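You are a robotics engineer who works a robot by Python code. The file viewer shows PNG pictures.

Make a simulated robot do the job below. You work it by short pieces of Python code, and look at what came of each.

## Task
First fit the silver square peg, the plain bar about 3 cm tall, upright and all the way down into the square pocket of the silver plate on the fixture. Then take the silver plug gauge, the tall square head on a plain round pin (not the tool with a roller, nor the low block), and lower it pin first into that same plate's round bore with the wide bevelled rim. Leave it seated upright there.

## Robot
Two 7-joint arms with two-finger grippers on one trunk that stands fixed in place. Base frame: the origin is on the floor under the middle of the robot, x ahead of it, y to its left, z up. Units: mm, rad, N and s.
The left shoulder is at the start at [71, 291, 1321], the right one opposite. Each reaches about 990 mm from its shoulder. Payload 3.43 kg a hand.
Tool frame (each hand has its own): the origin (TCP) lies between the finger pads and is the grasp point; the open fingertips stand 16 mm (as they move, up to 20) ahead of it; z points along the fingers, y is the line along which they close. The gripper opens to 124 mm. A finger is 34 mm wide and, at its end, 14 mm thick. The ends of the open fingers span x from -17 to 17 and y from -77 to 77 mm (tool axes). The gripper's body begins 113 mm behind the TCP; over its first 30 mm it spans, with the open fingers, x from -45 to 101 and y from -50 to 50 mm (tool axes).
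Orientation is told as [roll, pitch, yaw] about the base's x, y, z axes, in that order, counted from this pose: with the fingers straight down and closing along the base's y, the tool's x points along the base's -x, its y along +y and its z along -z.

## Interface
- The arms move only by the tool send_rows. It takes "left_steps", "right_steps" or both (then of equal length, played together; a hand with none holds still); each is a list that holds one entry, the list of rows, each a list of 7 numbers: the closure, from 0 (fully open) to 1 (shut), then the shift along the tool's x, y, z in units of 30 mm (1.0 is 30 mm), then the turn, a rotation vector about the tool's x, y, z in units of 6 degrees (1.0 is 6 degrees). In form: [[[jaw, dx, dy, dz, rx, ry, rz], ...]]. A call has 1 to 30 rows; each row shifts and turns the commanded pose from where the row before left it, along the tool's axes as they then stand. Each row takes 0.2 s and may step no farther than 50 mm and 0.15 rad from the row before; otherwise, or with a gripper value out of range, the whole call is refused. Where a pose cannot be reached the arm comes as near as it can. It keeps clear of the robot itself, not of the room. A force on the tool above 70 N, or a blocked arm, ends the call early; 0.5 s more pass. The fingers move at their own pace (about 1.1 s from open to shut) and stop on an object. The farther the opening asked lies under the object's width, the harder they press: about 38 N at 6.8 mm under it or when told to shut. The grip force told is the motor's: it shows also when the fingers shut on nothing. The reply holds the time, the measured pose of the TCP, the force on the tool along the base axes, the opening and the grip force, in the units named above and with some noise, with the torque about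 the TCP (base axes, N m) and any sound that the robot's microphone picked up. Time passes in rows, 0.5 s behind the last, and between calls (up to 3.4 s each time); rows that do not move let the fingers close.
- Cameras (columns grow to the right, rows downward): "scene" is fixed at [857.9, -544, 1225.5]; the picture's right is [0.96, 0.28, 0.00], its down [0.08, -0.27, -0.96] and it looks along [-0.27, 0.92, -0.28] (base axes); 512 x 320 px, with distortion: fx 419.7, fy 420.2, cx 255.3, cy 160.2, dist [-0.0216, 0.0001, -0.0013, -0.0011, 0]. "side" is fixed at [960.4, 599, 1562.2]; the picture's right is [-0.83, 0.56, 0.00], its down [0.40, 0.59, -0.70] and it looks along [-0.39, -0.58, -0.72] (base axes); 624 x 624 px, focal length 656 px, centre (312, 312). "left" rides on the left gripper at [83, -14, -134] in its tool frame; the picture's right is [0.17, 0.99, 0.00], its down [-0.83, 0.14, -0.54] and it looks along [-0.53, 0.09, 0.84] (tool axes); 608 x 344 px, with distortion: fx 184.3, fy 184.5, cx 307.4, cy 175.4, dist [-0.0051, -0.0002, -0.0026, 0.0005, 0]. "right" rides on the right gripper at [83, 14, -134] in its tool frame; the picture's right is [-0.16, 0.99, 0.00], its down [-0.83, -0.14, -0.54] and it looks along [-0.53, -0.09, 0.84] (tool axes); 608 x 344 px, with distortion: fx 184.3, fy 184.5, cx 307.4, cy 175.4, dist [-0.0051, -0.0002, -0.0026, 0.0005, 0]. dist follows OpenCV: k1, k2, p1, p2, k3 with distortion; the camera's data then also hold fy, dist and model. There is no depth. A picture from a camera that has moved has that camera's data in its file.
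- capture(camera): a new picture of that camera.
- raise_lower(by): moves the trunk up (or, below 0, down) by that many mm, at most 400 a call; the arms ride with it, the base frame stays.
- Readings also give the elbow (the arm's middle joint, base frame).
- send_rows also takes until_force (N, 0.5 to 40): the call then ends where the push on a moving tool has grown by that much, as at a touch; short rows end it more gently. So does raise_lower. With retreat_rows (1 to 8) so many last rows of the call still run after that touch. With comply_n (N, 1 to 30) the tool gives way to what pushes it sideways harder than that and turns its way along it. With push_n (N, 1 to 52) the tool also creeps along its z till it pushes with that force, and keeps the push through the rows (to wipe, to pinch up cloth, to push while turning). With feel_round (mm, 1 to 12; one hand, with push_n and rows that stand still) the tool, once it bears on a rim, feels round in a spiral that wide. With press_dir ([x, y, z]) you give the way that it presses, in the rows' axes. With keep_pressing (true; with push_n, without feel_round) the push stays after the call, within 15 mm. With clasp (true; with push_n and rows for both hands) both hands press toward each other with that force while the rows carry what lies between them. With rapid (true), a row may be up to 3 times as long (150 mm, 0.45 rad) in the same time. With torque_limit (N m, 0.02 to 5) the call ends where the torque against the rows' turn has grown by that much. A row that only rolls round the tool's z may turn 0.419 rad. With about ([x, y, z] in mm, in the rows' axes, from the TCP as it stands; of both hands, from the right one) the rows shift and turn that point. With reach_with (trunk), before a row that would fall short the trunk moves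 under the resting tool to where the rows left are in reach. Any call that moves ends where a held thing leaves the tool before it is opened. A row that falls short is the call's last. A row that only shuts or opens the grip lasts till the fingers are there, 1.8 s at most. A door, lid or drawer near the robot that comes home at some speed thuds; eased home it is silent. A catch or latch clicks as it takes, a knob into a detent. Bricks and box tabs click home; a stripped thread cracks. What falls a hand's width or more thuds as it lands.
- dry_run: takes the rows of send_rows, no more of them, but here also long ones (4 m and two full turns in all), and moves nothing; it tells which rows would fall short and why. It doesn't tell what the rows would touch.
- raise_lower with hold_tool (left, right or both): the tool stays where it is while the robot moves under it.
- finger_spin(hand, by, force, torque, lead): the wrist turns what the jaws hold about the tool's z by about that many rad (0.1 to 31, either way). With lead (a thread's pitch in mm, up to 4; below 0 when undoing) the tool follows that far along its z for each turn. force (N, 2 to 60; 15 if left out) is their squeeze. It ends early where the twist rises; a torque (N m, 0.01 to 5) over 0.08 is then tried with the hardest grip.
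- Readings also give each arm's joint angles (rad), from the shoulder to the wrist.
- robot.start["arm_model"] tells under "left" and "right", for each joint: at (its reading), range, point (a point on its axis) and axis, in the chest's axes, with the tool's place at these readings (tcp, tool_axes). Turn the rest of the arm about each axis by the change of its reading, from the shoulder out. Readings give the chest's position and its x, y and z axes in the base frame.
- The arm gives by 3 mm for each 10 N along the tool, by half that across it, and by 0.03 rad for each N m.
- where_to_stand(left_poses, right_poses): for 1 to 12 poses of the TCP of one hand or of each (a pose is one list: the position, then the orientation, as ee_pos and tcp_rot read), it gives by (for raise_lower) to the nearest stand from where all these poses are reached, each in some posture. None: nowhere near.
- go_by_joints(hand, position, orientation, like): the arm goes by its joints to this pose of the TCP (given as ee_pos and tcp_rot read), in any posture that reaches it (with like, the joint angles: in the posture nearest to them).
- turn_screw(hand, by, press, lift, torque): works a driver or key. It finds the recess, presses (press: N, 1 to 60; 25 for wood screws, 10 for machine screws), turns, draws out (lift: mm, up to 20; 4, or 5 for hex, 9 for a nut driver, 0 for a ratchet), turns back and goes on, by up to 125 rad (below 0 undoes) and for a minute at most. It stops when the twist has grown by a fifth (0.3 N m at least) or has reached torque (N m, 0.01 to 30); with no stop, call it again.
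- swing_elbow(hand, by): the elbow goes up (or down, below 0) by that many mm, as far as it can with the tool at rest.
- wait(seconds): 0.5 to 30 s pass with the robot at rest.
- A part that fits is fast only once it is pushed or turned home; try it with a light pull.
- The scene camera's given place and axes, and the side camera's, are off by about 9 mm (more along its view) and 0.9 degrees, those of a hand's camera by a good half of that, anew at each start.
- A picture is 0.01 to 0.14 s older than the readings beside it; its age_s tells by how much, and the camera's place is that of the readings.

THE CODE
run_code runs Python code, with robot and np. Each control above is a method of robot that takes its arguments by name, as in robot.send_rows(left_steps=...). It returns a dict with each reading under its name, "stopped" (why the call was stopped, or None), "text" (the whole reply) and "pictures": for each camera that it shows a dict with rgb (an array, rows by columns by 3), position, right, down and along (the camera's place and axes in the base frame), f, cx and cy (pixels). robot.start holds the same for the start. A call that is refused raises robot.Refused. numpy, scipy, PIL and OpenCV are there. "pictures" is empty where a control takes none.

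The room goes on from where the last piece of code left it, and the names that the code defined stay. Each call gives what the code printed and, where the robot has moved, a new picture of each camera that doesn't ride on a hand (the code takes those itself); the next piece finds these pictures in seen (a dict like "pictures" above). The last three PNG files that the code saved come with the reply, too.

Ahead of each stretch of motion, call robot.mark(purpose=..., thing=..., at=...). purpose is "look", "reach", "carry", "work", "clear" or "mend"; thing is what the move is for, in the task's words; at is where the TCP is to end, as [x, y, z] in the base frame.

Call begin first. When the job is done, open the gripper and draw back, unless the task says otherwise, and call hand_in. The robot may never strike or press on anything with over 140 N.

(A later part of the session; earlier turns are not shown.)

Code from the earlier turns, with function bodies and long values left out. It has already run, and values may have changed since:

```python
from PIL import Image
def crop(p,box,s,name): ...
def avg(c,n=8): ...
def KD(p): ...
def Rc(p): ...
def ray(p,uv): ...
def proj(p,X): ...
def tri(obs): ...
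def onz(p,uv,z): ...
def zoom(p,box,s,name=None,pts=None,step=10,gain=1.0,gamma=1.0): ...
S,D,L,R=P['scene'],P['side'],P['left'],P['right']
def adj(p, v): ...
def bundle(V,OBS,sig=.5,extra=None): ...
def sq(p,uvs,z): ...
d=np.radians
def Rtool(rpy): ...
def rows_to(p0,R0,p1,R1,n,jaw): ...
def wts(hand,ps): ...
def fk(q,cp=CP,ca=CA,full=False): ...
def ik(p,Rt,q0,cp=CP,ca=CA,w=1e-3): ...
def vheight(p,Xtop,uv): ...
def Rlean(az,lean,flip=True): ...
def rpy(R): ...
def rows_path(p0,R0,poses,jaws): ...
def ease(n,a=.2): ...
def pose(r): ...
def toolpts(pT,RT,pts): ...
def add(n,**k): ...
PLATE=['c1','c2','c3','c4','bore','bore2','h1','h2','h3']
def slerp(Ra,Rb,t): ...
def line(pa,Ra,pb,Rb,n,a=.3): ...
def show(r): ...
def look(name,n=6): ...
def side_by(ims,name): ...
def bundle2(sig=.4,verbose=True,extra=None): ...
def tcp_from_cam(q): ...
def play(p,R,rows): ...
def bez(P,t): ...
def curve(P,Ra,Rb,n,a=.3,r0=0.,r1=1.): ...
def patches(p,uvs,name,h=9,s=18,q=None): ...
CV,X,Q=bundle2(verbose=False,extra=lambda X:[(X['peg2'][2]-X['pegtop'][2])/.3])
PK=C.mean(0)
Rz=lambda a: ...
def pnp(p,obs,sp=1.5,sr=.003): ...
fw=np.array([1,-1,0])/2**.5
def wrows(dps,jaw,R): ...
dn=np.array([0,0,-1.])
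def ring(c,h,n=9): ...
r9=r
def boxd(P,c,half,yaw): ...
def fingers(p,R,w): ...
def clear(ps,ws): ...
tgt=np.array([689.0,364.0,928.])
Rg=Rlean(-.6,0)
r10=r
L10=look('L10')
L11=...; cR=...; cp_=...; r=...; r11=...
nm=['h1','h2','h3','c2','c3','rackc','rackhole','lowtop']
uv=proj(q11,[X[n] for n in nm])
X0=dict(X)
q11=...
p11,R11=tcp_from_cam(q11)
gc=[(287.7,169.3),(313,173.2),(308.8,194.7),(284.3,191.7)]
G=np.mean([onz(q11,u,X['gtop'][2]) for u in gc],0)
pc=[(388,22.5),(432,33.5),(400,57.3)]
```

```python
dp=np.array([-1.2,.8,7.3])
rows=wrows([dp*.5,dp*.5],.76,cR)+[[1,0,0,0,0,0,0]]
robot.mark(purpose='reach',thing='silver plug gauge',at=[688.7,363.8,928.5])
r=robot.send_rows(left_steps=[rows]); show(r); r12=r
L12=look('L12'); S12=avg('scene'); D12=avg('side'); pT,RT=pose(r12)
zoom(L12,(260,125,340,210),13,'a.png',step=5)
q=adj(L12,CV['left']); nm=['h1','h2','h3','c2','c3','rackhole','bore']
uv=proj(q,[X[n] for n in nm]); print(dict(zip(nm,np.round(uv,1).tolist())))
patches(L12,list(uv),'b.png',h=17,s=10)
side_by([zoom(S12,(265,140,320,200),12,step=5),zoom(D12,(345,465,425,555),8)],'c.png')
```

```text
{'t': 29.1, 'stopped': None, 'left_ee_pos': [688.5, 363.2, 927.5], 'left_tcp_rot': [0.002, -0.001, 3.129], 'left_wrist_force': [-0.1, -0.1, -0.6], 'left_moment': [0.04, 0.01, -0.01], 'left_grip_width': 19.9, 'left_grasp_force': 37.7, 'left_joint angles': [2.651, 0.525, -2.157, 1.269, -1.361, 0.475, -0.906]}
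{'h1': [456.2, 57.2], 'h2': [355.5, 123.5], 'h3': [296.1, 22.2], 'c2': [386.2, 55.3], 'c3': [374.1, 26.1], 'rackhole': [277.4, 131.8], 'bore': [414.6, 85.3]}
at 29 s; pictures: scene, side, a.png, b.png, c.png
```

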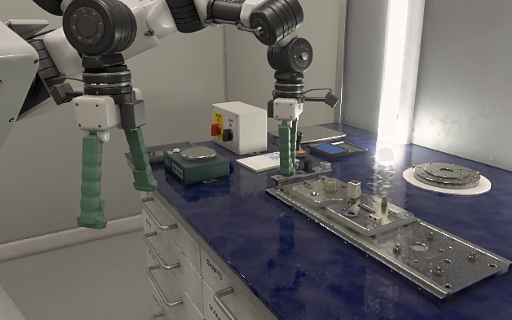

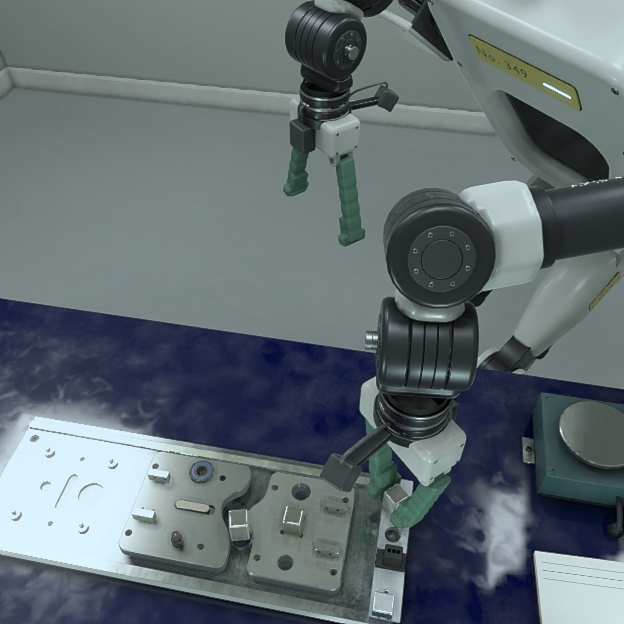

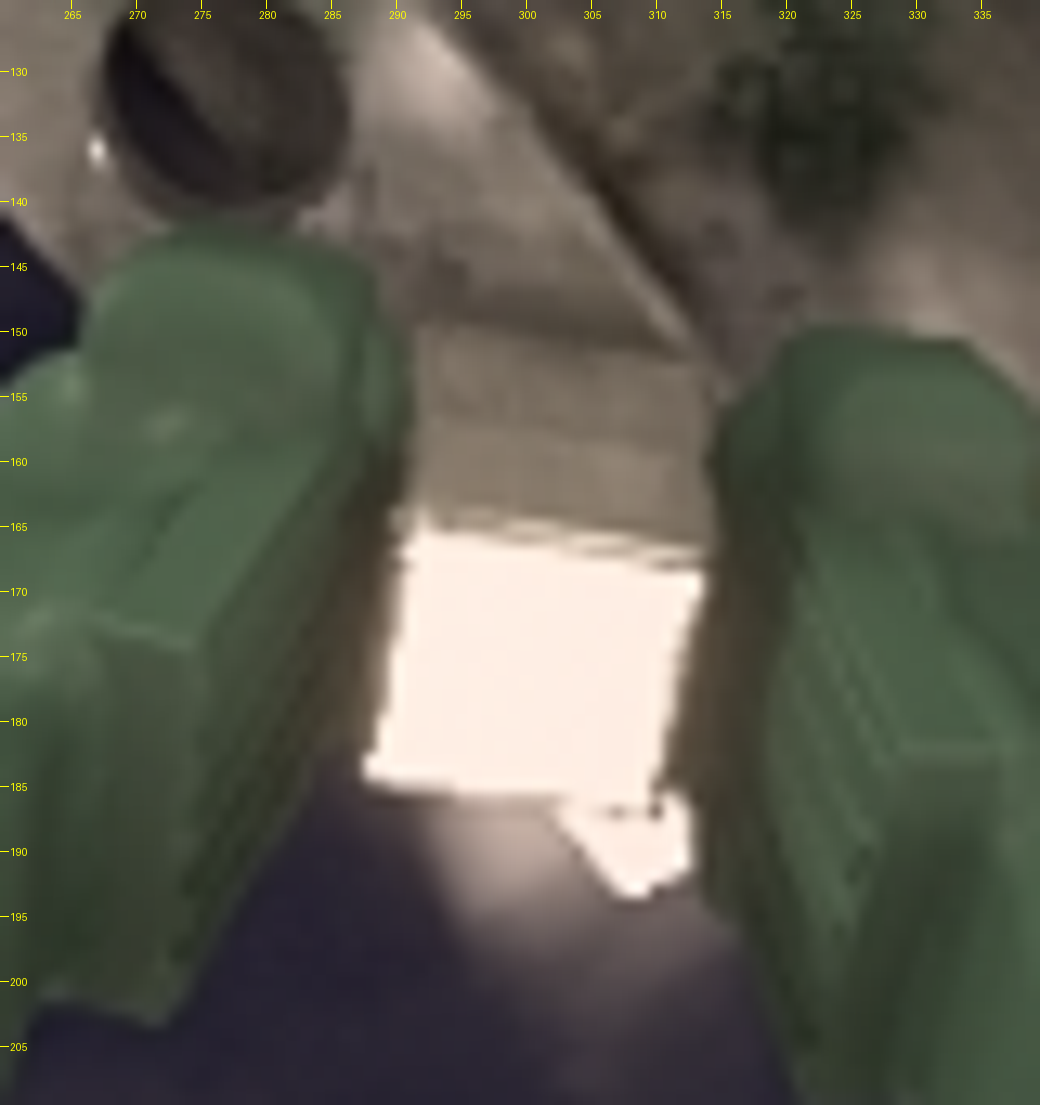

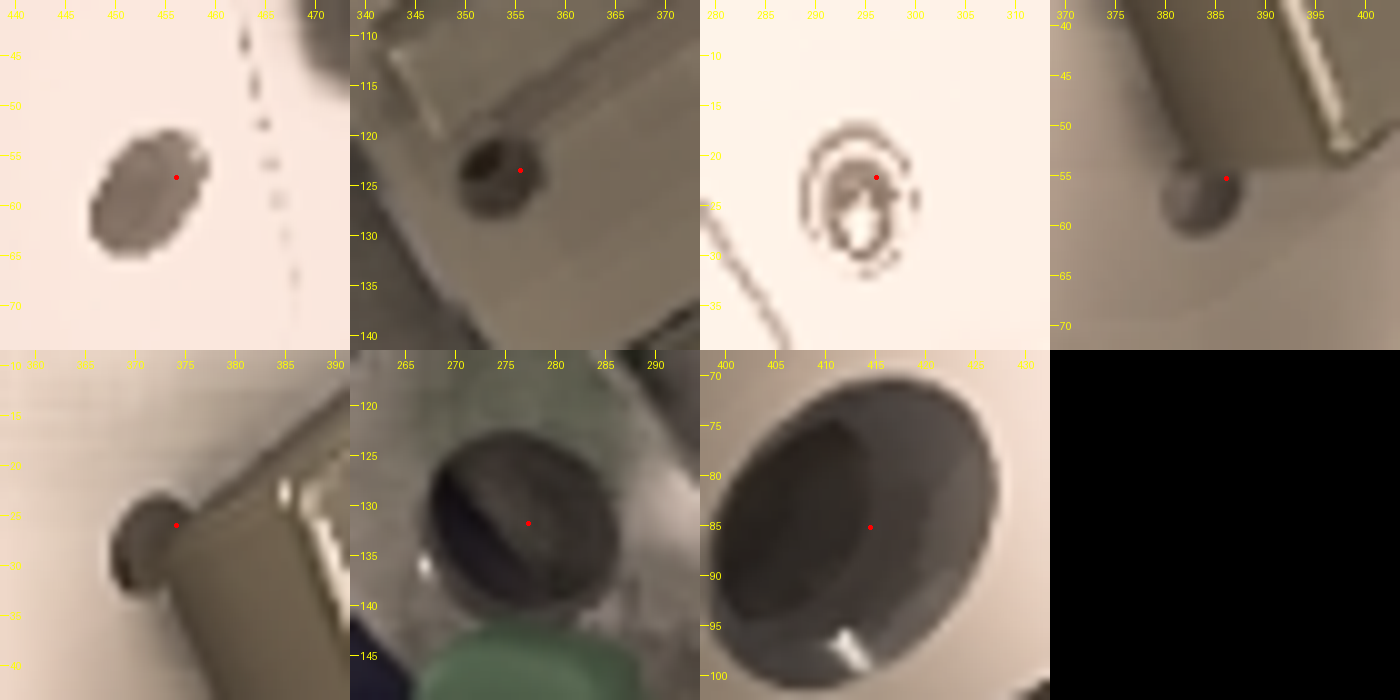

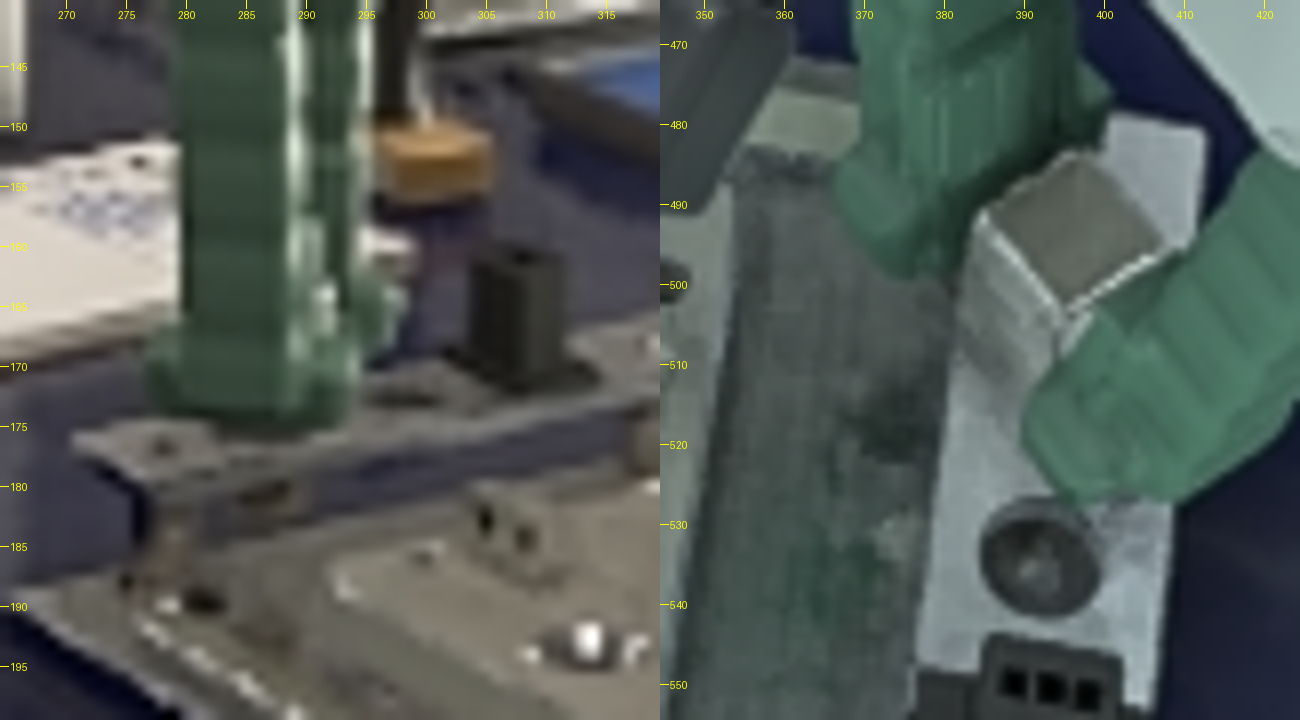

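```python
q12=pnp(L12,dict(h1=(453.4,58.9),h2=(353.5,124.2),h3=(294.3,24.3),c2=(383.7,56.7),c3=(371.9,28),rackc=(308.4,194.2),rackhole=(276.9,132.5),bore=(412.3,86.1)))
p12,R12=tcp_from_cam(q12); print(p12,np.round(rpy(R12),4))
gc=[(290,163.2),(314.4,166.8),(310.7,187.5),(287,184.6)]
sq(q12,gc,X['gtop'][2]); G=np.mean([onz(q12,u,X['gtop'][2]) for u in gc],0)
Gt=R12.T@(G-p12); Gax=R12.T@dn; print('gauge top in tool',Gt,Gax)
B=X['bore']; print(B)
cp_=np.array([688.5,363.4,927.7]); Rb=Rlean(70,0)
tgt=np.r_[B[:2],950]-np.r_[(Rb@(Gt*[1,1,0]))[:2],0]*.3
ups=[(cp_+[0,0,z],cR) for z in (3,9,17,26)]
a=ups[-1][0]
tt=np.linspace(0,1,400); P_=[a,a+[0,0,28],tgt+[-8,8,42],tgt]; pts=np.array([bez(P_,t) for t in tt]); L_=np.r_[0,np.cumsum(np.linalg.norm(np.diff(pts,axis=0),axis=1))]; L_/=L_[-1]
v=np.array([.8,.9,1,1,1,1,1,1,1,.9,.7,.45,.22]); s_=np.cumsum(v)/v.sum(); w=np.array([.3,.7,1,1,1,1,1,1,1,1,.7,.35,.1]); w=np.cumsum(w)/w.sum()
ps=ups+[(bez(P_,np.interp(si,L_,tt)),slerp(cR,Rb,wi)) for si,wi in zip(s_,w)]
print(np.array([p for p,_ in ps]))
rows=rows_path(cp_,cR,ps,[1]*len(ps)); print(np.linalg.norm(np.array(rows)[:,4:],axis=1).max()*d(6)); dr=robot.dry_run(left_steps=[rows])['text']; print(dr)
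if dr.startswith('every'):
    robot.mark(purpose='carry',thing='silver plug gauge',at=tgt.tolist())
    r=robot.send_rows(left_steps=[rows]); show(r); r13=r; cp_,cR=tgt,Rb; print(tgt,rpy(Rb))
    L13=look('L13'); S13=avg('scene'); D13=avg('side'); pT,RT=pose(r13)
    zoom(L13,(150,20,470,300),4,'a.png',pts=proj(adj(L13,CV['left']),list(X.values())))
    zoom(L13,(260,115,340,200),13,'b.png',step=5)
    side_by([zoom(S13,(285,145,345,205),12,step=5),zoom(D13,(255,440,345,540),7)],'c.png')
```

```text
pnp [ 0.94 -0.21 -1.17] [ 0.06 -0.    0.11] [[-0.1, -0.4], [0.5, 0.1], [0.3, 0.1], [0.2, 0.1], [-0.1, -0.0], [-0.3, -0.3], [-0.5, 0.2], [-0.0, 0.2]]
[689.58 363.77 927.82] [ 0.   -0.    3.13]
[689.2 363.6 927.2] [18.7 19.6 19.4 19.9] [89.4  1.3  0.4 89.1]
gauge top in tool [-0.39  0.21  0.67] [ 0. -0.  1.]
[761.41 287.26 891.67]
[[688.5  363.4  930.7 ]
 [688.5  363.4  936.7 ]
 [688.5  363.4  944.7 ]
 [688.5  363.4  953.7 ]
 [690.67 361.13 962.21]
 [696.15 355.39 968.84]
 [703.43 347.77 973.53]
 [711.15 339.68 976.4 ]
 [719.07 331.4  977.88]
 [727.05 323.06 978.08]
 [735.   314.76 976.97]
 [742.78 306.65 974.31]
 [750.11 299.02 969.73]
 [755.86 293.05 963.5 ]
 [759.31 289.51 957.13]
 [760.85 287.94 952.42]
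 [761.39 287.4  950.  ]]
0.12139925634561555
every row is in reach
{'t': 33.0, 'stopped': None, 'left_ee_pos': [760.5, 289.5, 949.3], 'left_tcp_rot': [0.0, -0.002, -1.917], 'left_wrist_force': [0.5, 0.1, -0.7], 'left_moment': [0.0, -0.01, 0.02], 'left_grip_width': 19.9, 'left_grasp_force': 37.7, 'left_joint angles': [2.592, 0.134, -2.389, 0.752, -1.337, 0.815, 0.202]}
[761.39 287.4  950.  ] [ 0.    0.   -1.92]
at 33 s; pictures: scene, side, a.png, b.png, c.png
```

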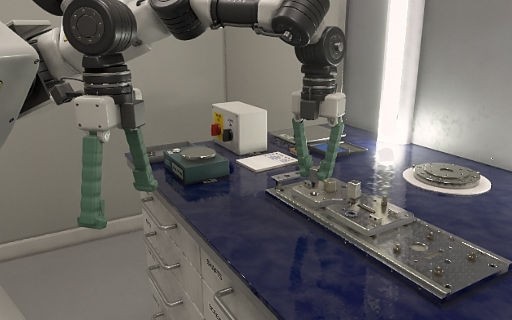

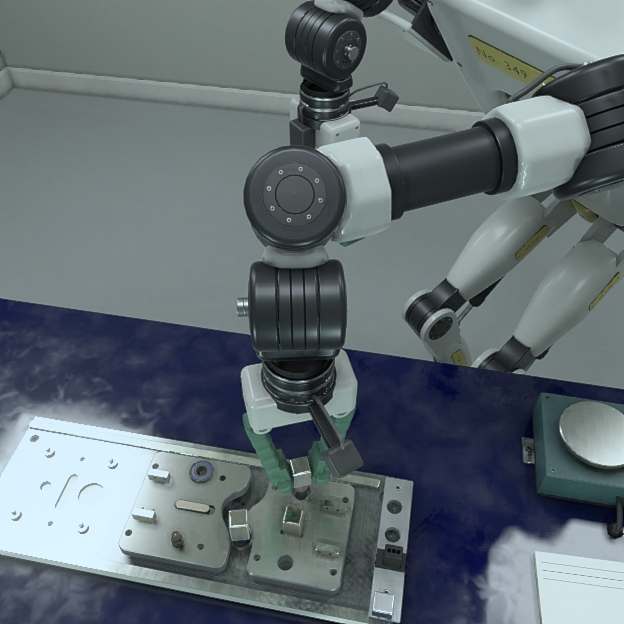

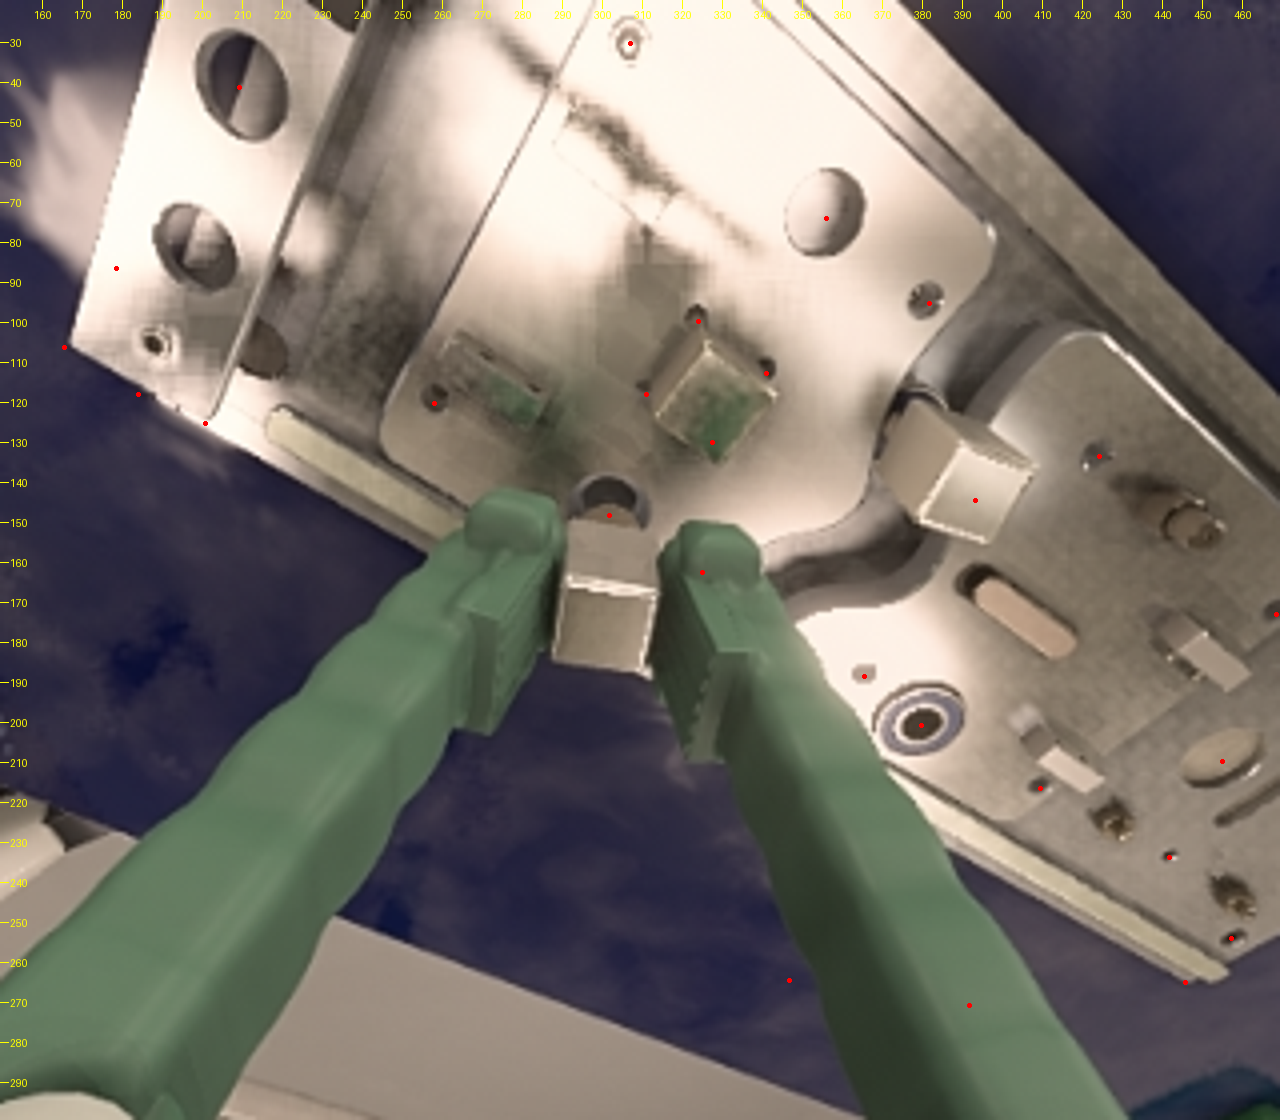

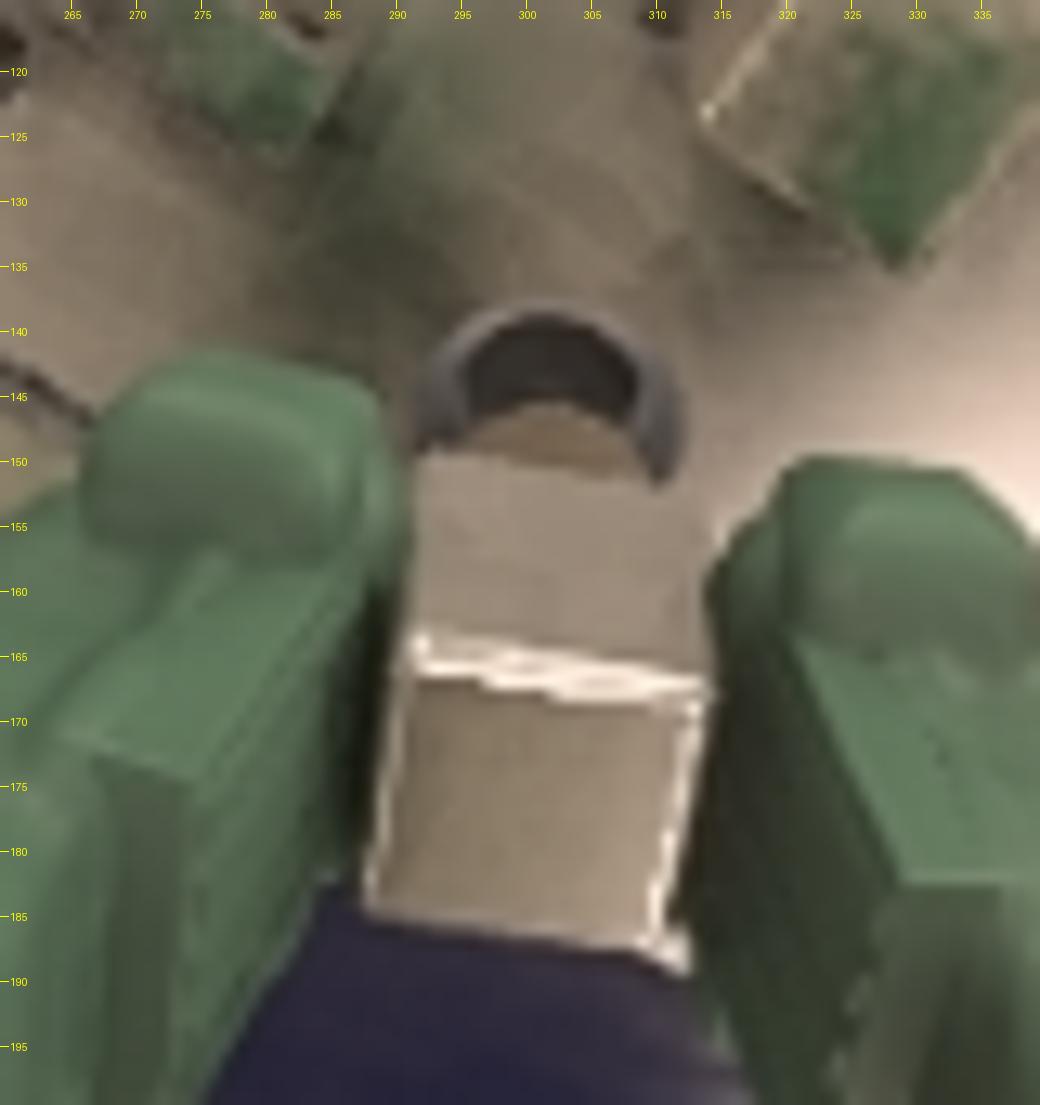

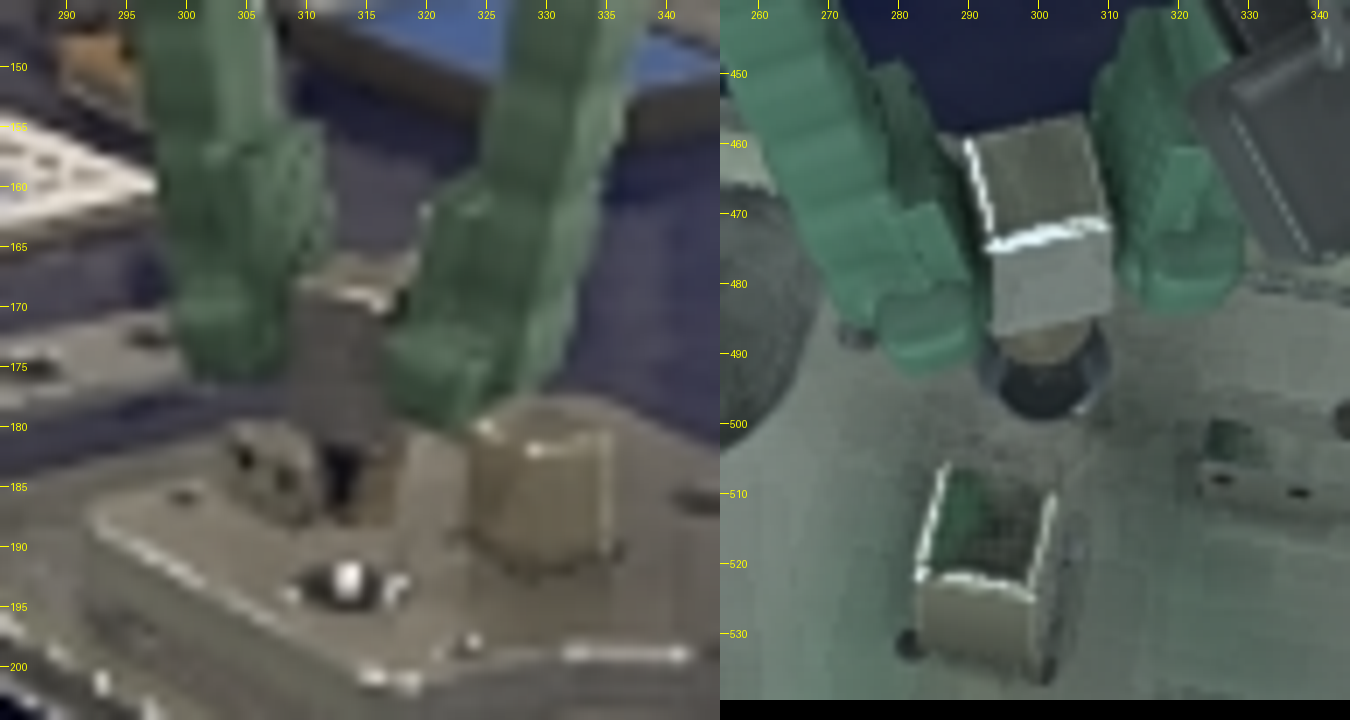

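```python
q=adj(L13,CV['left']); nm=['h2','h3','h4','c3','c4','bore2','g1','g2','rackhole','rackc','bearing','bore']
uv=proj(q,[X[n] for n in nm]); print(dict(zip(nm,np.round(uv,1).tolist())))
patches(L13,list(uv),'a.png',h=15,s=11)
```

```text
{'h2': [258.2, 120.3], 'h3': [307.2, 30.4], 'h4': [381.9, 95.4], 'c3': [324.1, 99.8], 'c4': [341.1, 112.8], 'bore2': [356.2, 74.1], 'g1': [365.7, 188.7], 'g2': [424.4, 133.7], 'rackhole': [209.5, 41.4], 'rackc': [165.6, 106.3], 'bearing': [379.9, 200.8], 'bore': [301.8, 148.4]}
at 33 s; pictures: a.png
```

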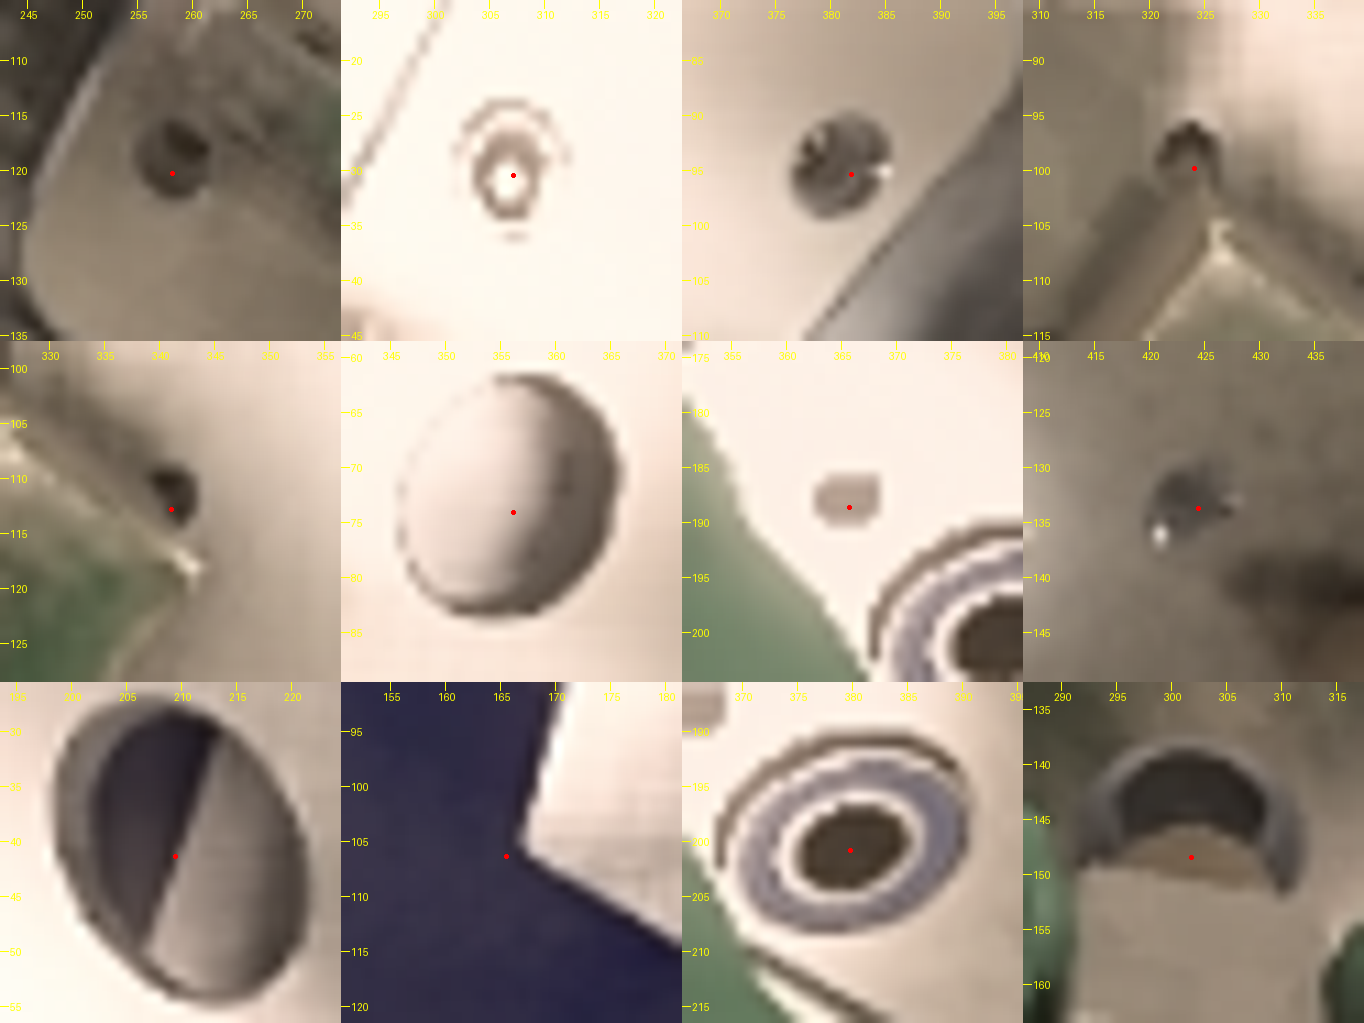

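```python
q13=pnp(L13,dict(h2=(258.2,119.0),h3=(306.9,29.7),h4=(381,94.6),c3=(323.6,98.8),c4=(340.7,111.8),bore2=(355.7,72.8),g1=(365.5,187.9),g2=(423.8,133.3),rackhole=(210,41.2),rackc=(166.3,106),bore=(301.6,147.3)))
p13,R13=tcp_from_cam(q13); print(p13,np.round(rpy(R13),4))
Gw=p13+R13@Gt; ax=R13@Gax; print('gauge top',Gw,ax)
Gf,res=tri([(Q['D'],(299.8,465.2)),(Q['S'],(314.5,167.6))]); print('fixed cams top',Gf,res)
Bf,res=tri([(Q['D'],(300.5,491)),(Q['S'],(313.7,193))]); print('fixed cams bore',Bf,res)
print('offset',B-(Gw+ax*42),Bf-Gf)
def circ(c,rad,n=20): return [c+rad*np.array([np.cos(t),np.sin(t),0]) for t in np.linspace(0,2*np.pi,n,endpoint=False)]
pts=circ(B,10.5)+circ(Gw+ax*44,7.8)
side_by([zoom(L13,(283,132,320,169),14,step=5,pts=proj(q13,pts)),zoom(D13,(283,470,320,507),14,step=5,pts=proj(Q['D'],pts)),zoom(S13,(302,176,326,200),21,step=5,pts=proj(Q['S'],pts))],'a.png')
```

```text
pnp [ 0.59  1.19 -0.9 ] [ 0.02 -0.12  0.  ] [[0.0, 0.4], [-0.1, 0.2], [0.3, -0.1], [0.1, 0.1], [-0.0, 0.1], [-0.1, 0.5], [-0.0, -0.2], [0.0, -0.6], [-0.2, -0.3], [0.0, -0.4], [0.0, 0.2]]
[762.36 288.63 949.54] [-0.   -0.   -1.92]
gauge top [762.42 288.18 948.87] [-0.  0. -1.]
fixed cams top [761.47 287.84 948.91] [array([ 0.4, -0.3]), array([0.3, 0.1])]
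fixed cams bore [761.34 287.74 892.55] [array([ 0.2, -0.2]), array([0.1, 0.1])]
offset [ -0.87  -0.95 -15.2 ] [ -0.13  -0.1  -56.37]
at 33 s; pictures: a.png
```

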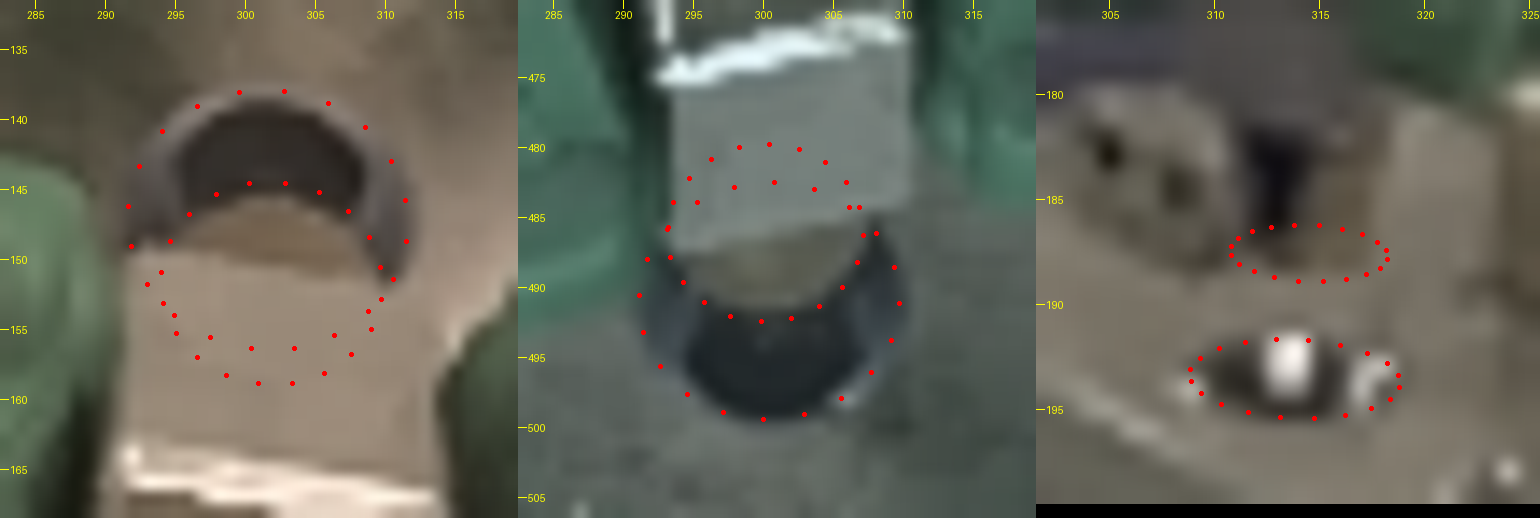

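```python
c=np.array([-.55,-.6,0])
rows=wrows([dn*4+c/2,dn*4+c/2,dn*4]+[dn*2.5]*5+[dn*1.5]*8,1,cR)
robot.mark(purpose='carry',thing='silver plug gauge',at=[760.5,288.3,919.5])
r=robot.send_rows(left_steps=[rows],until_force=8); show(r); r14=r
L14=look('L14'); S14=avg('scene'); D14=avg('side'); pT,RT=pose(r14)
zoom(L14,(240,100,360,205),10,'a.png',step=5)
side_by([zoom(S14,(285,155,345,210),12,step=5),zoom(D14,(255,450,345,540),7)],'b.png')
```

```text
{'t': 36.6, 'stopped': "stopped in row 16 (left hand): the force on the tool changed by as much as was asked; the commanded pose now lies on the row's line, as far along as the tool got", 'left_ee_pos': [760.0, 288.2, 918.2], 'left_tcp_rot': [0.0, -0.002, -1.919], 'left_wrist_force': [-0.2, 0.1, 0.4], 'left_moment': [0.05, 0.03, -0.03], 'left_grip_width': 19.9, 'left_grasp_force': 38.3, 'left_joint angles': [2.567, 0.166, -2.365, 0.82, -1.272, 0.757, 0.274]}
["stopped in row 16 (left hand): the force on the tool changed by as much as was asked; the commanded pose now lies on the row's line, as far along as the tool got"]
at 37 s; pictures: scene, side, a.png, b.png
```

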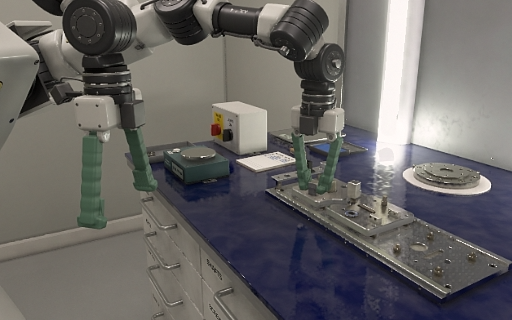

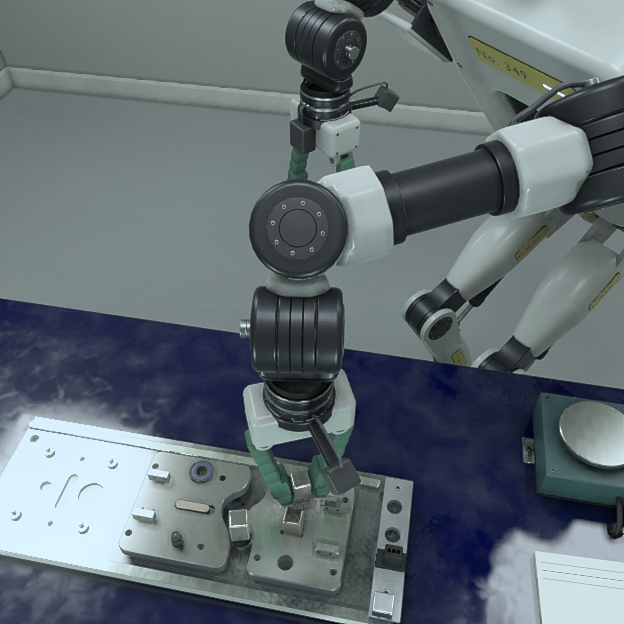

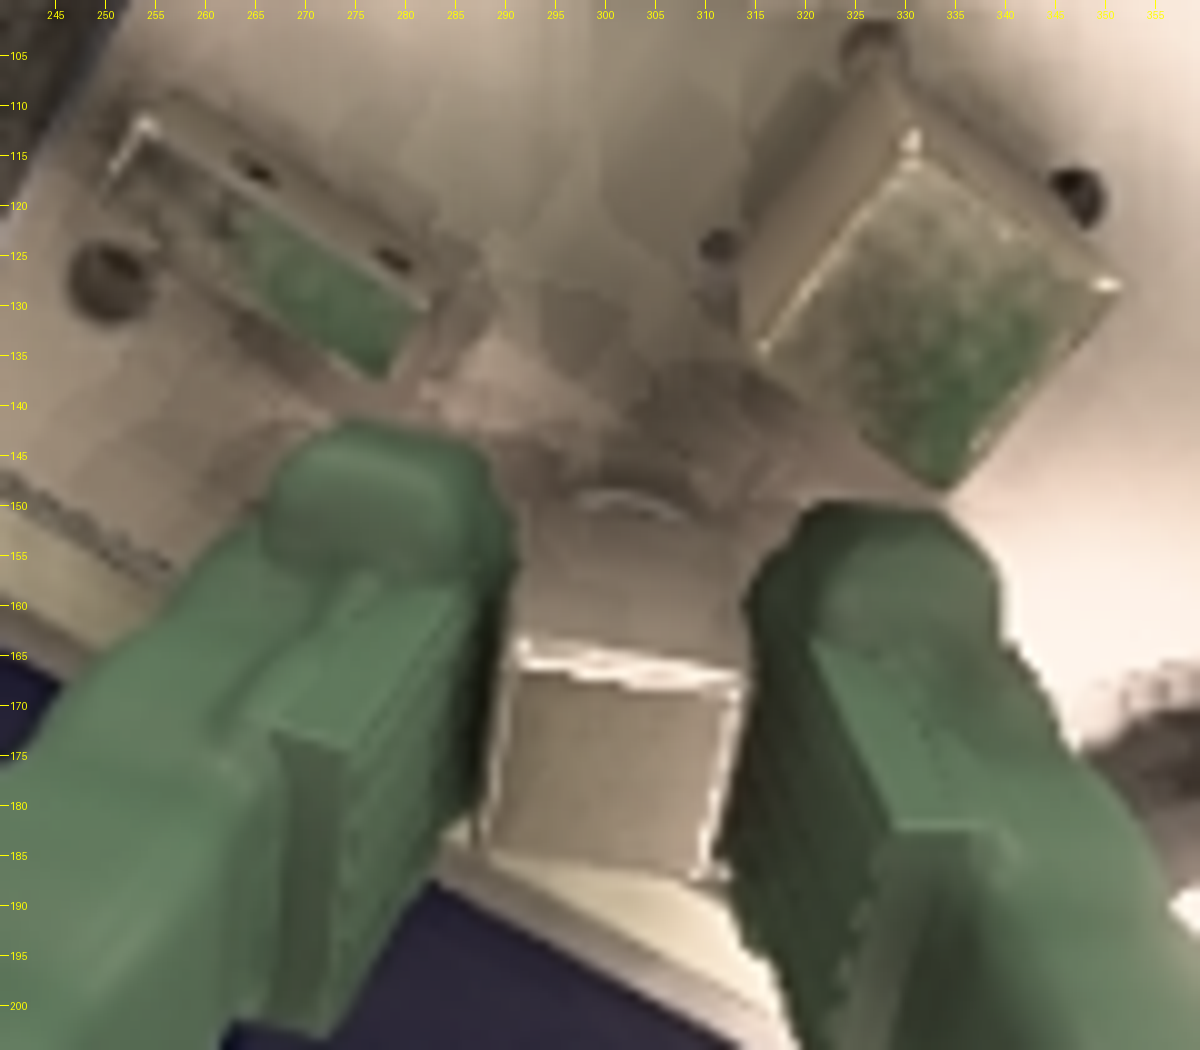

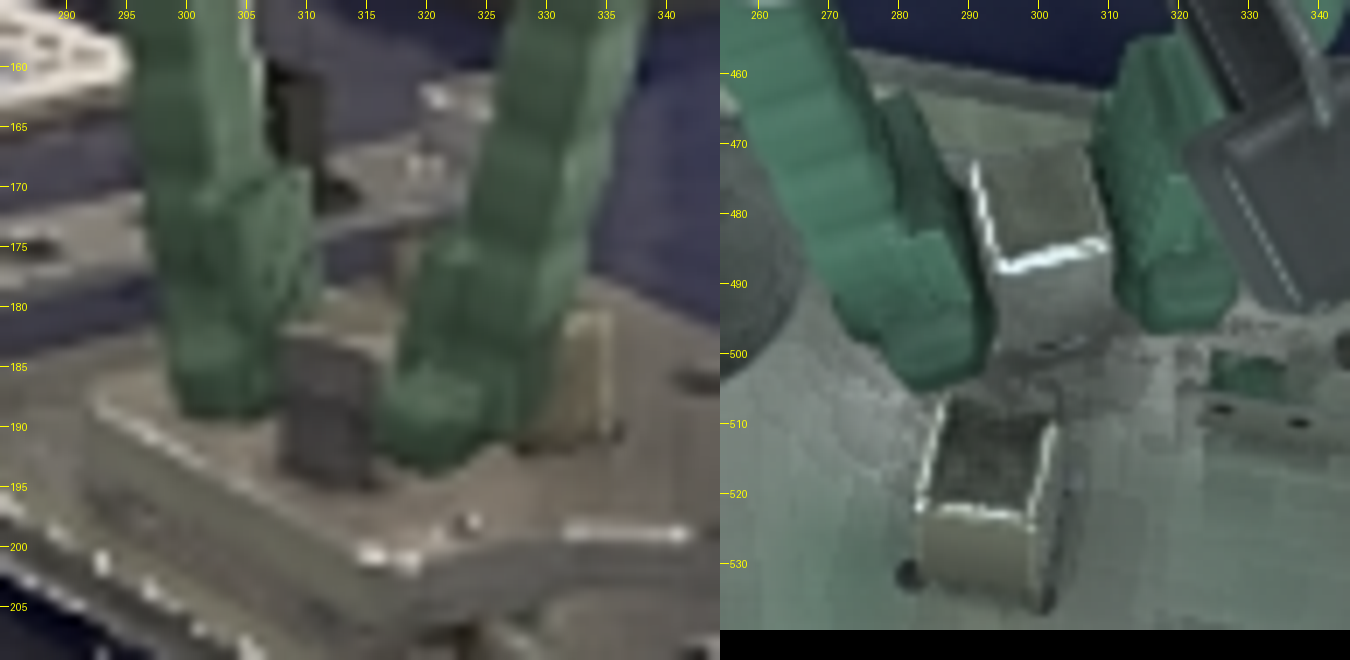

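```python
robot.mark(purpose='clear',thing='silver plug gauge',at=[720,288,1020])
r=robot.send_rows(left_steps=[[[.76,0,0,0,0,0,0]]]); show(r)
cp_=np.array(r['left_ee_pos'])
if r['left_grip_width']>27 and r['stopped'] is None:
    end=np.array([720,288,1020.])
    ps=[(cp_+[0,0,z],cR) for z in (5,15,29)]; a=ps[-1][0]
    ps+=[(bez([a,a+[0,0,45],end],t),cR) for t in (.2,.42,.64,.83,.95,1)]
    rows=rows_path(cp_,cR,ps,[.76]*4+[.6,.4,.2,0,0]); print(robot.dry_run(left_steps=[rows])['text'])
    r=robot.send_rows(left_steps=[rows]); show(r); r15=r
    L15=look('L15'); S15=avg('scene'); D15=avg('side')
    zoom(L15,(220,40,440,230),6,'a.png',pts=proj(adj(L15,CV['left']),list(X.values())))
    side_by([zoom(S15,(265,150,370,215),9),zoom(D15,(225,455,415,620),4)],'b.png')
```

```text
{'t': 37.1, 'stopped': None, 'left_ee_pos': [760.7, 286.9, 917.9], 'left_tcp_rot': [0.0, -0.002, -1.919], 'left_wrist_force': [0.9, -0.4, 0.4], 'left_moment': [0.03, 0.02, 0.0], 'left_grip_width': 29.8, 'left_grasp_force': 0.1, 'left_joint angles': [2.567, 0.168, -2.363, 0.822, -1.271, 0.754, 0.274]}
every row is in reach
{'t': 39.4, 'stopped': None, 'left_ee_pos': [719.9, 288.4, 1022.4], 'left_tcp_rot': [0.002, -0.002, -1.919], 'left_wrist_force': [0.0, -0.6, 0.3], 'left_moment': [-0.03, -0.02, -0.02], 'left_grip_width': 123.5, 'left_grasp_force': 0.0, 'left_joint angles': [2.808, 0.215, -2.382, 1.023, -1.347, 0.836, 0.305]}
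at 39 s; pictures: scene, side, a.png, b.png
```

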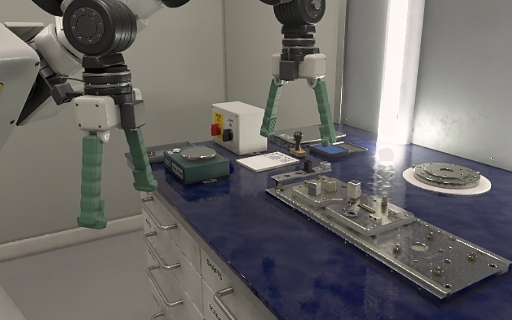

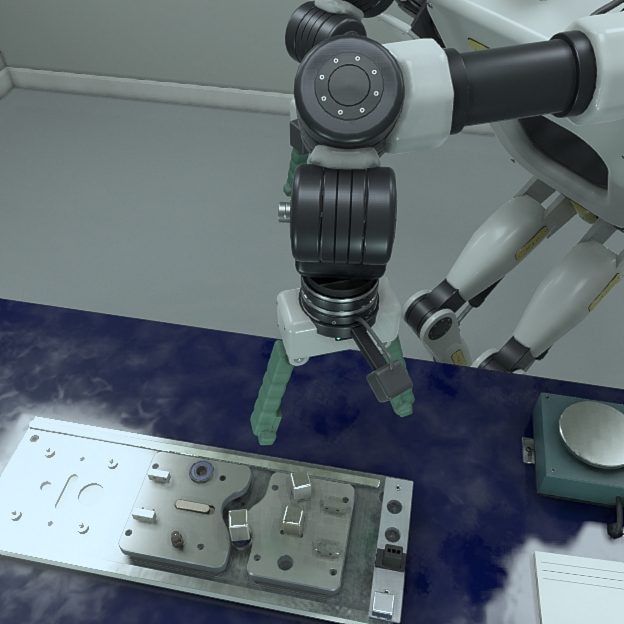

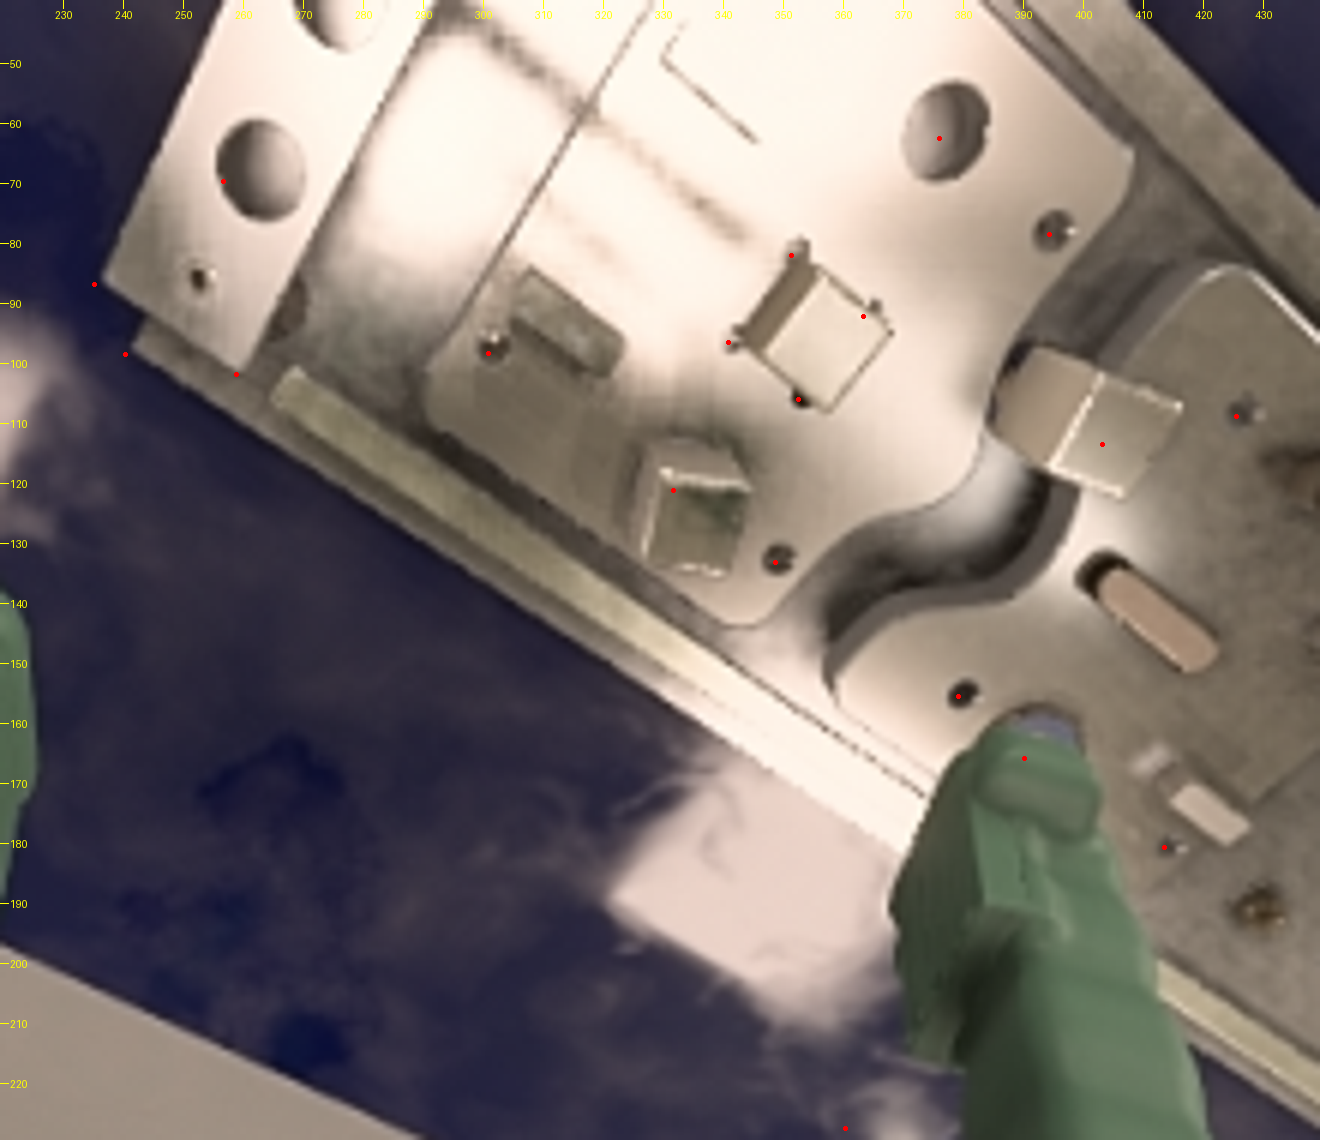

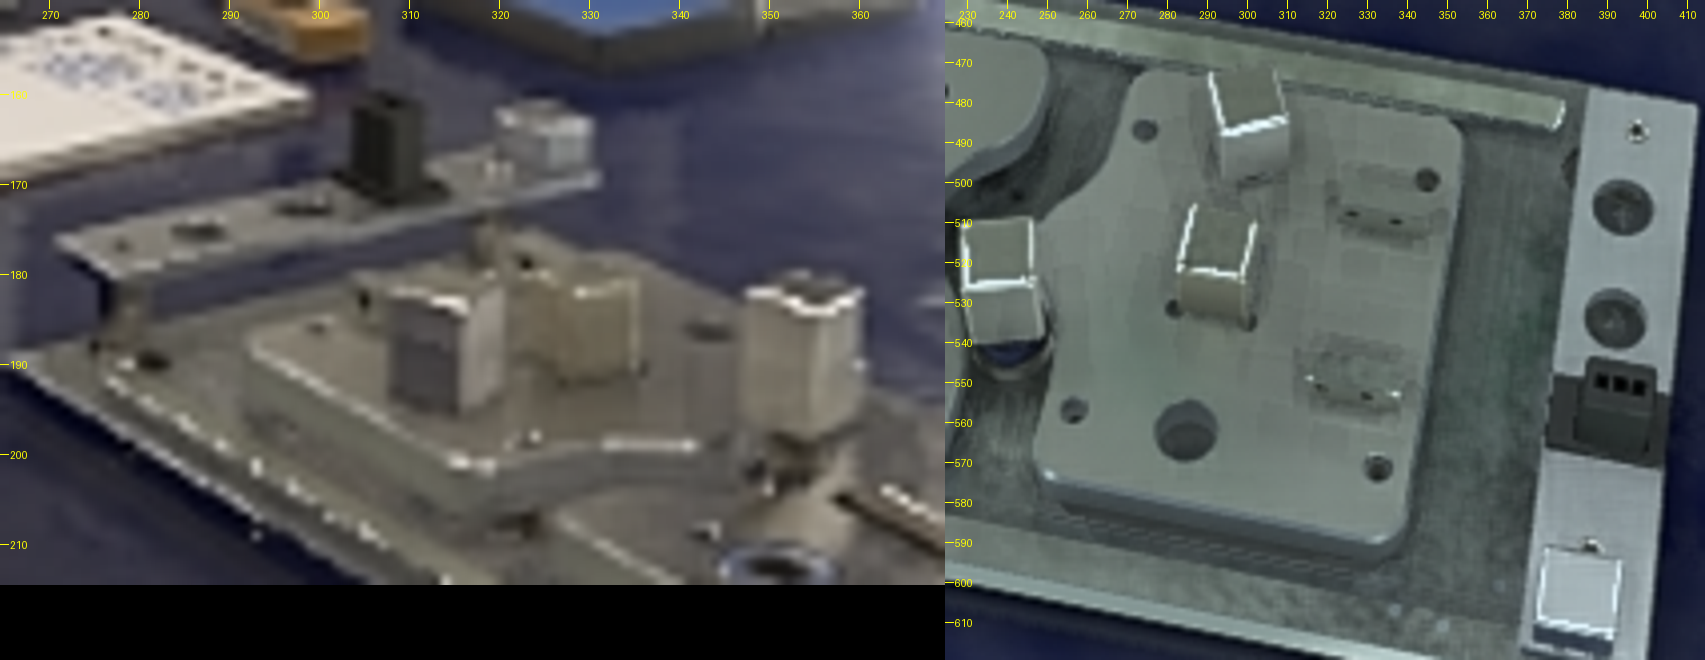

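```python
print('gauge top',tri([(Q['D'],(300,478.5)),(Q['S'],(314.2,181.8))])[0],'bore',B)
print('peg top',tri([(Q['D'],(292.6,514.7)),(Q['S'],(329.5,180.6))])[0],'pocket',PK+fw*.5)
side_by([Image.fromarray(np.clip(np.abs(S15['flt']-S['flt'])*3,0,255).astype(np.uint8)).resize((1024,640)),Image.fromarray(np.clip(np.abs(D15['flt']-D['flt'])*3,0,255).astype(np.uint8))],'a.png')
```

```text
gauge top [761.36 286.64 918.28] bore [761.41 287.26 891.67]
peg top [790.22 315.54 913.01] pocket [790.47 316.17 891.6 ]
at 39 s; pictures: a.png
```

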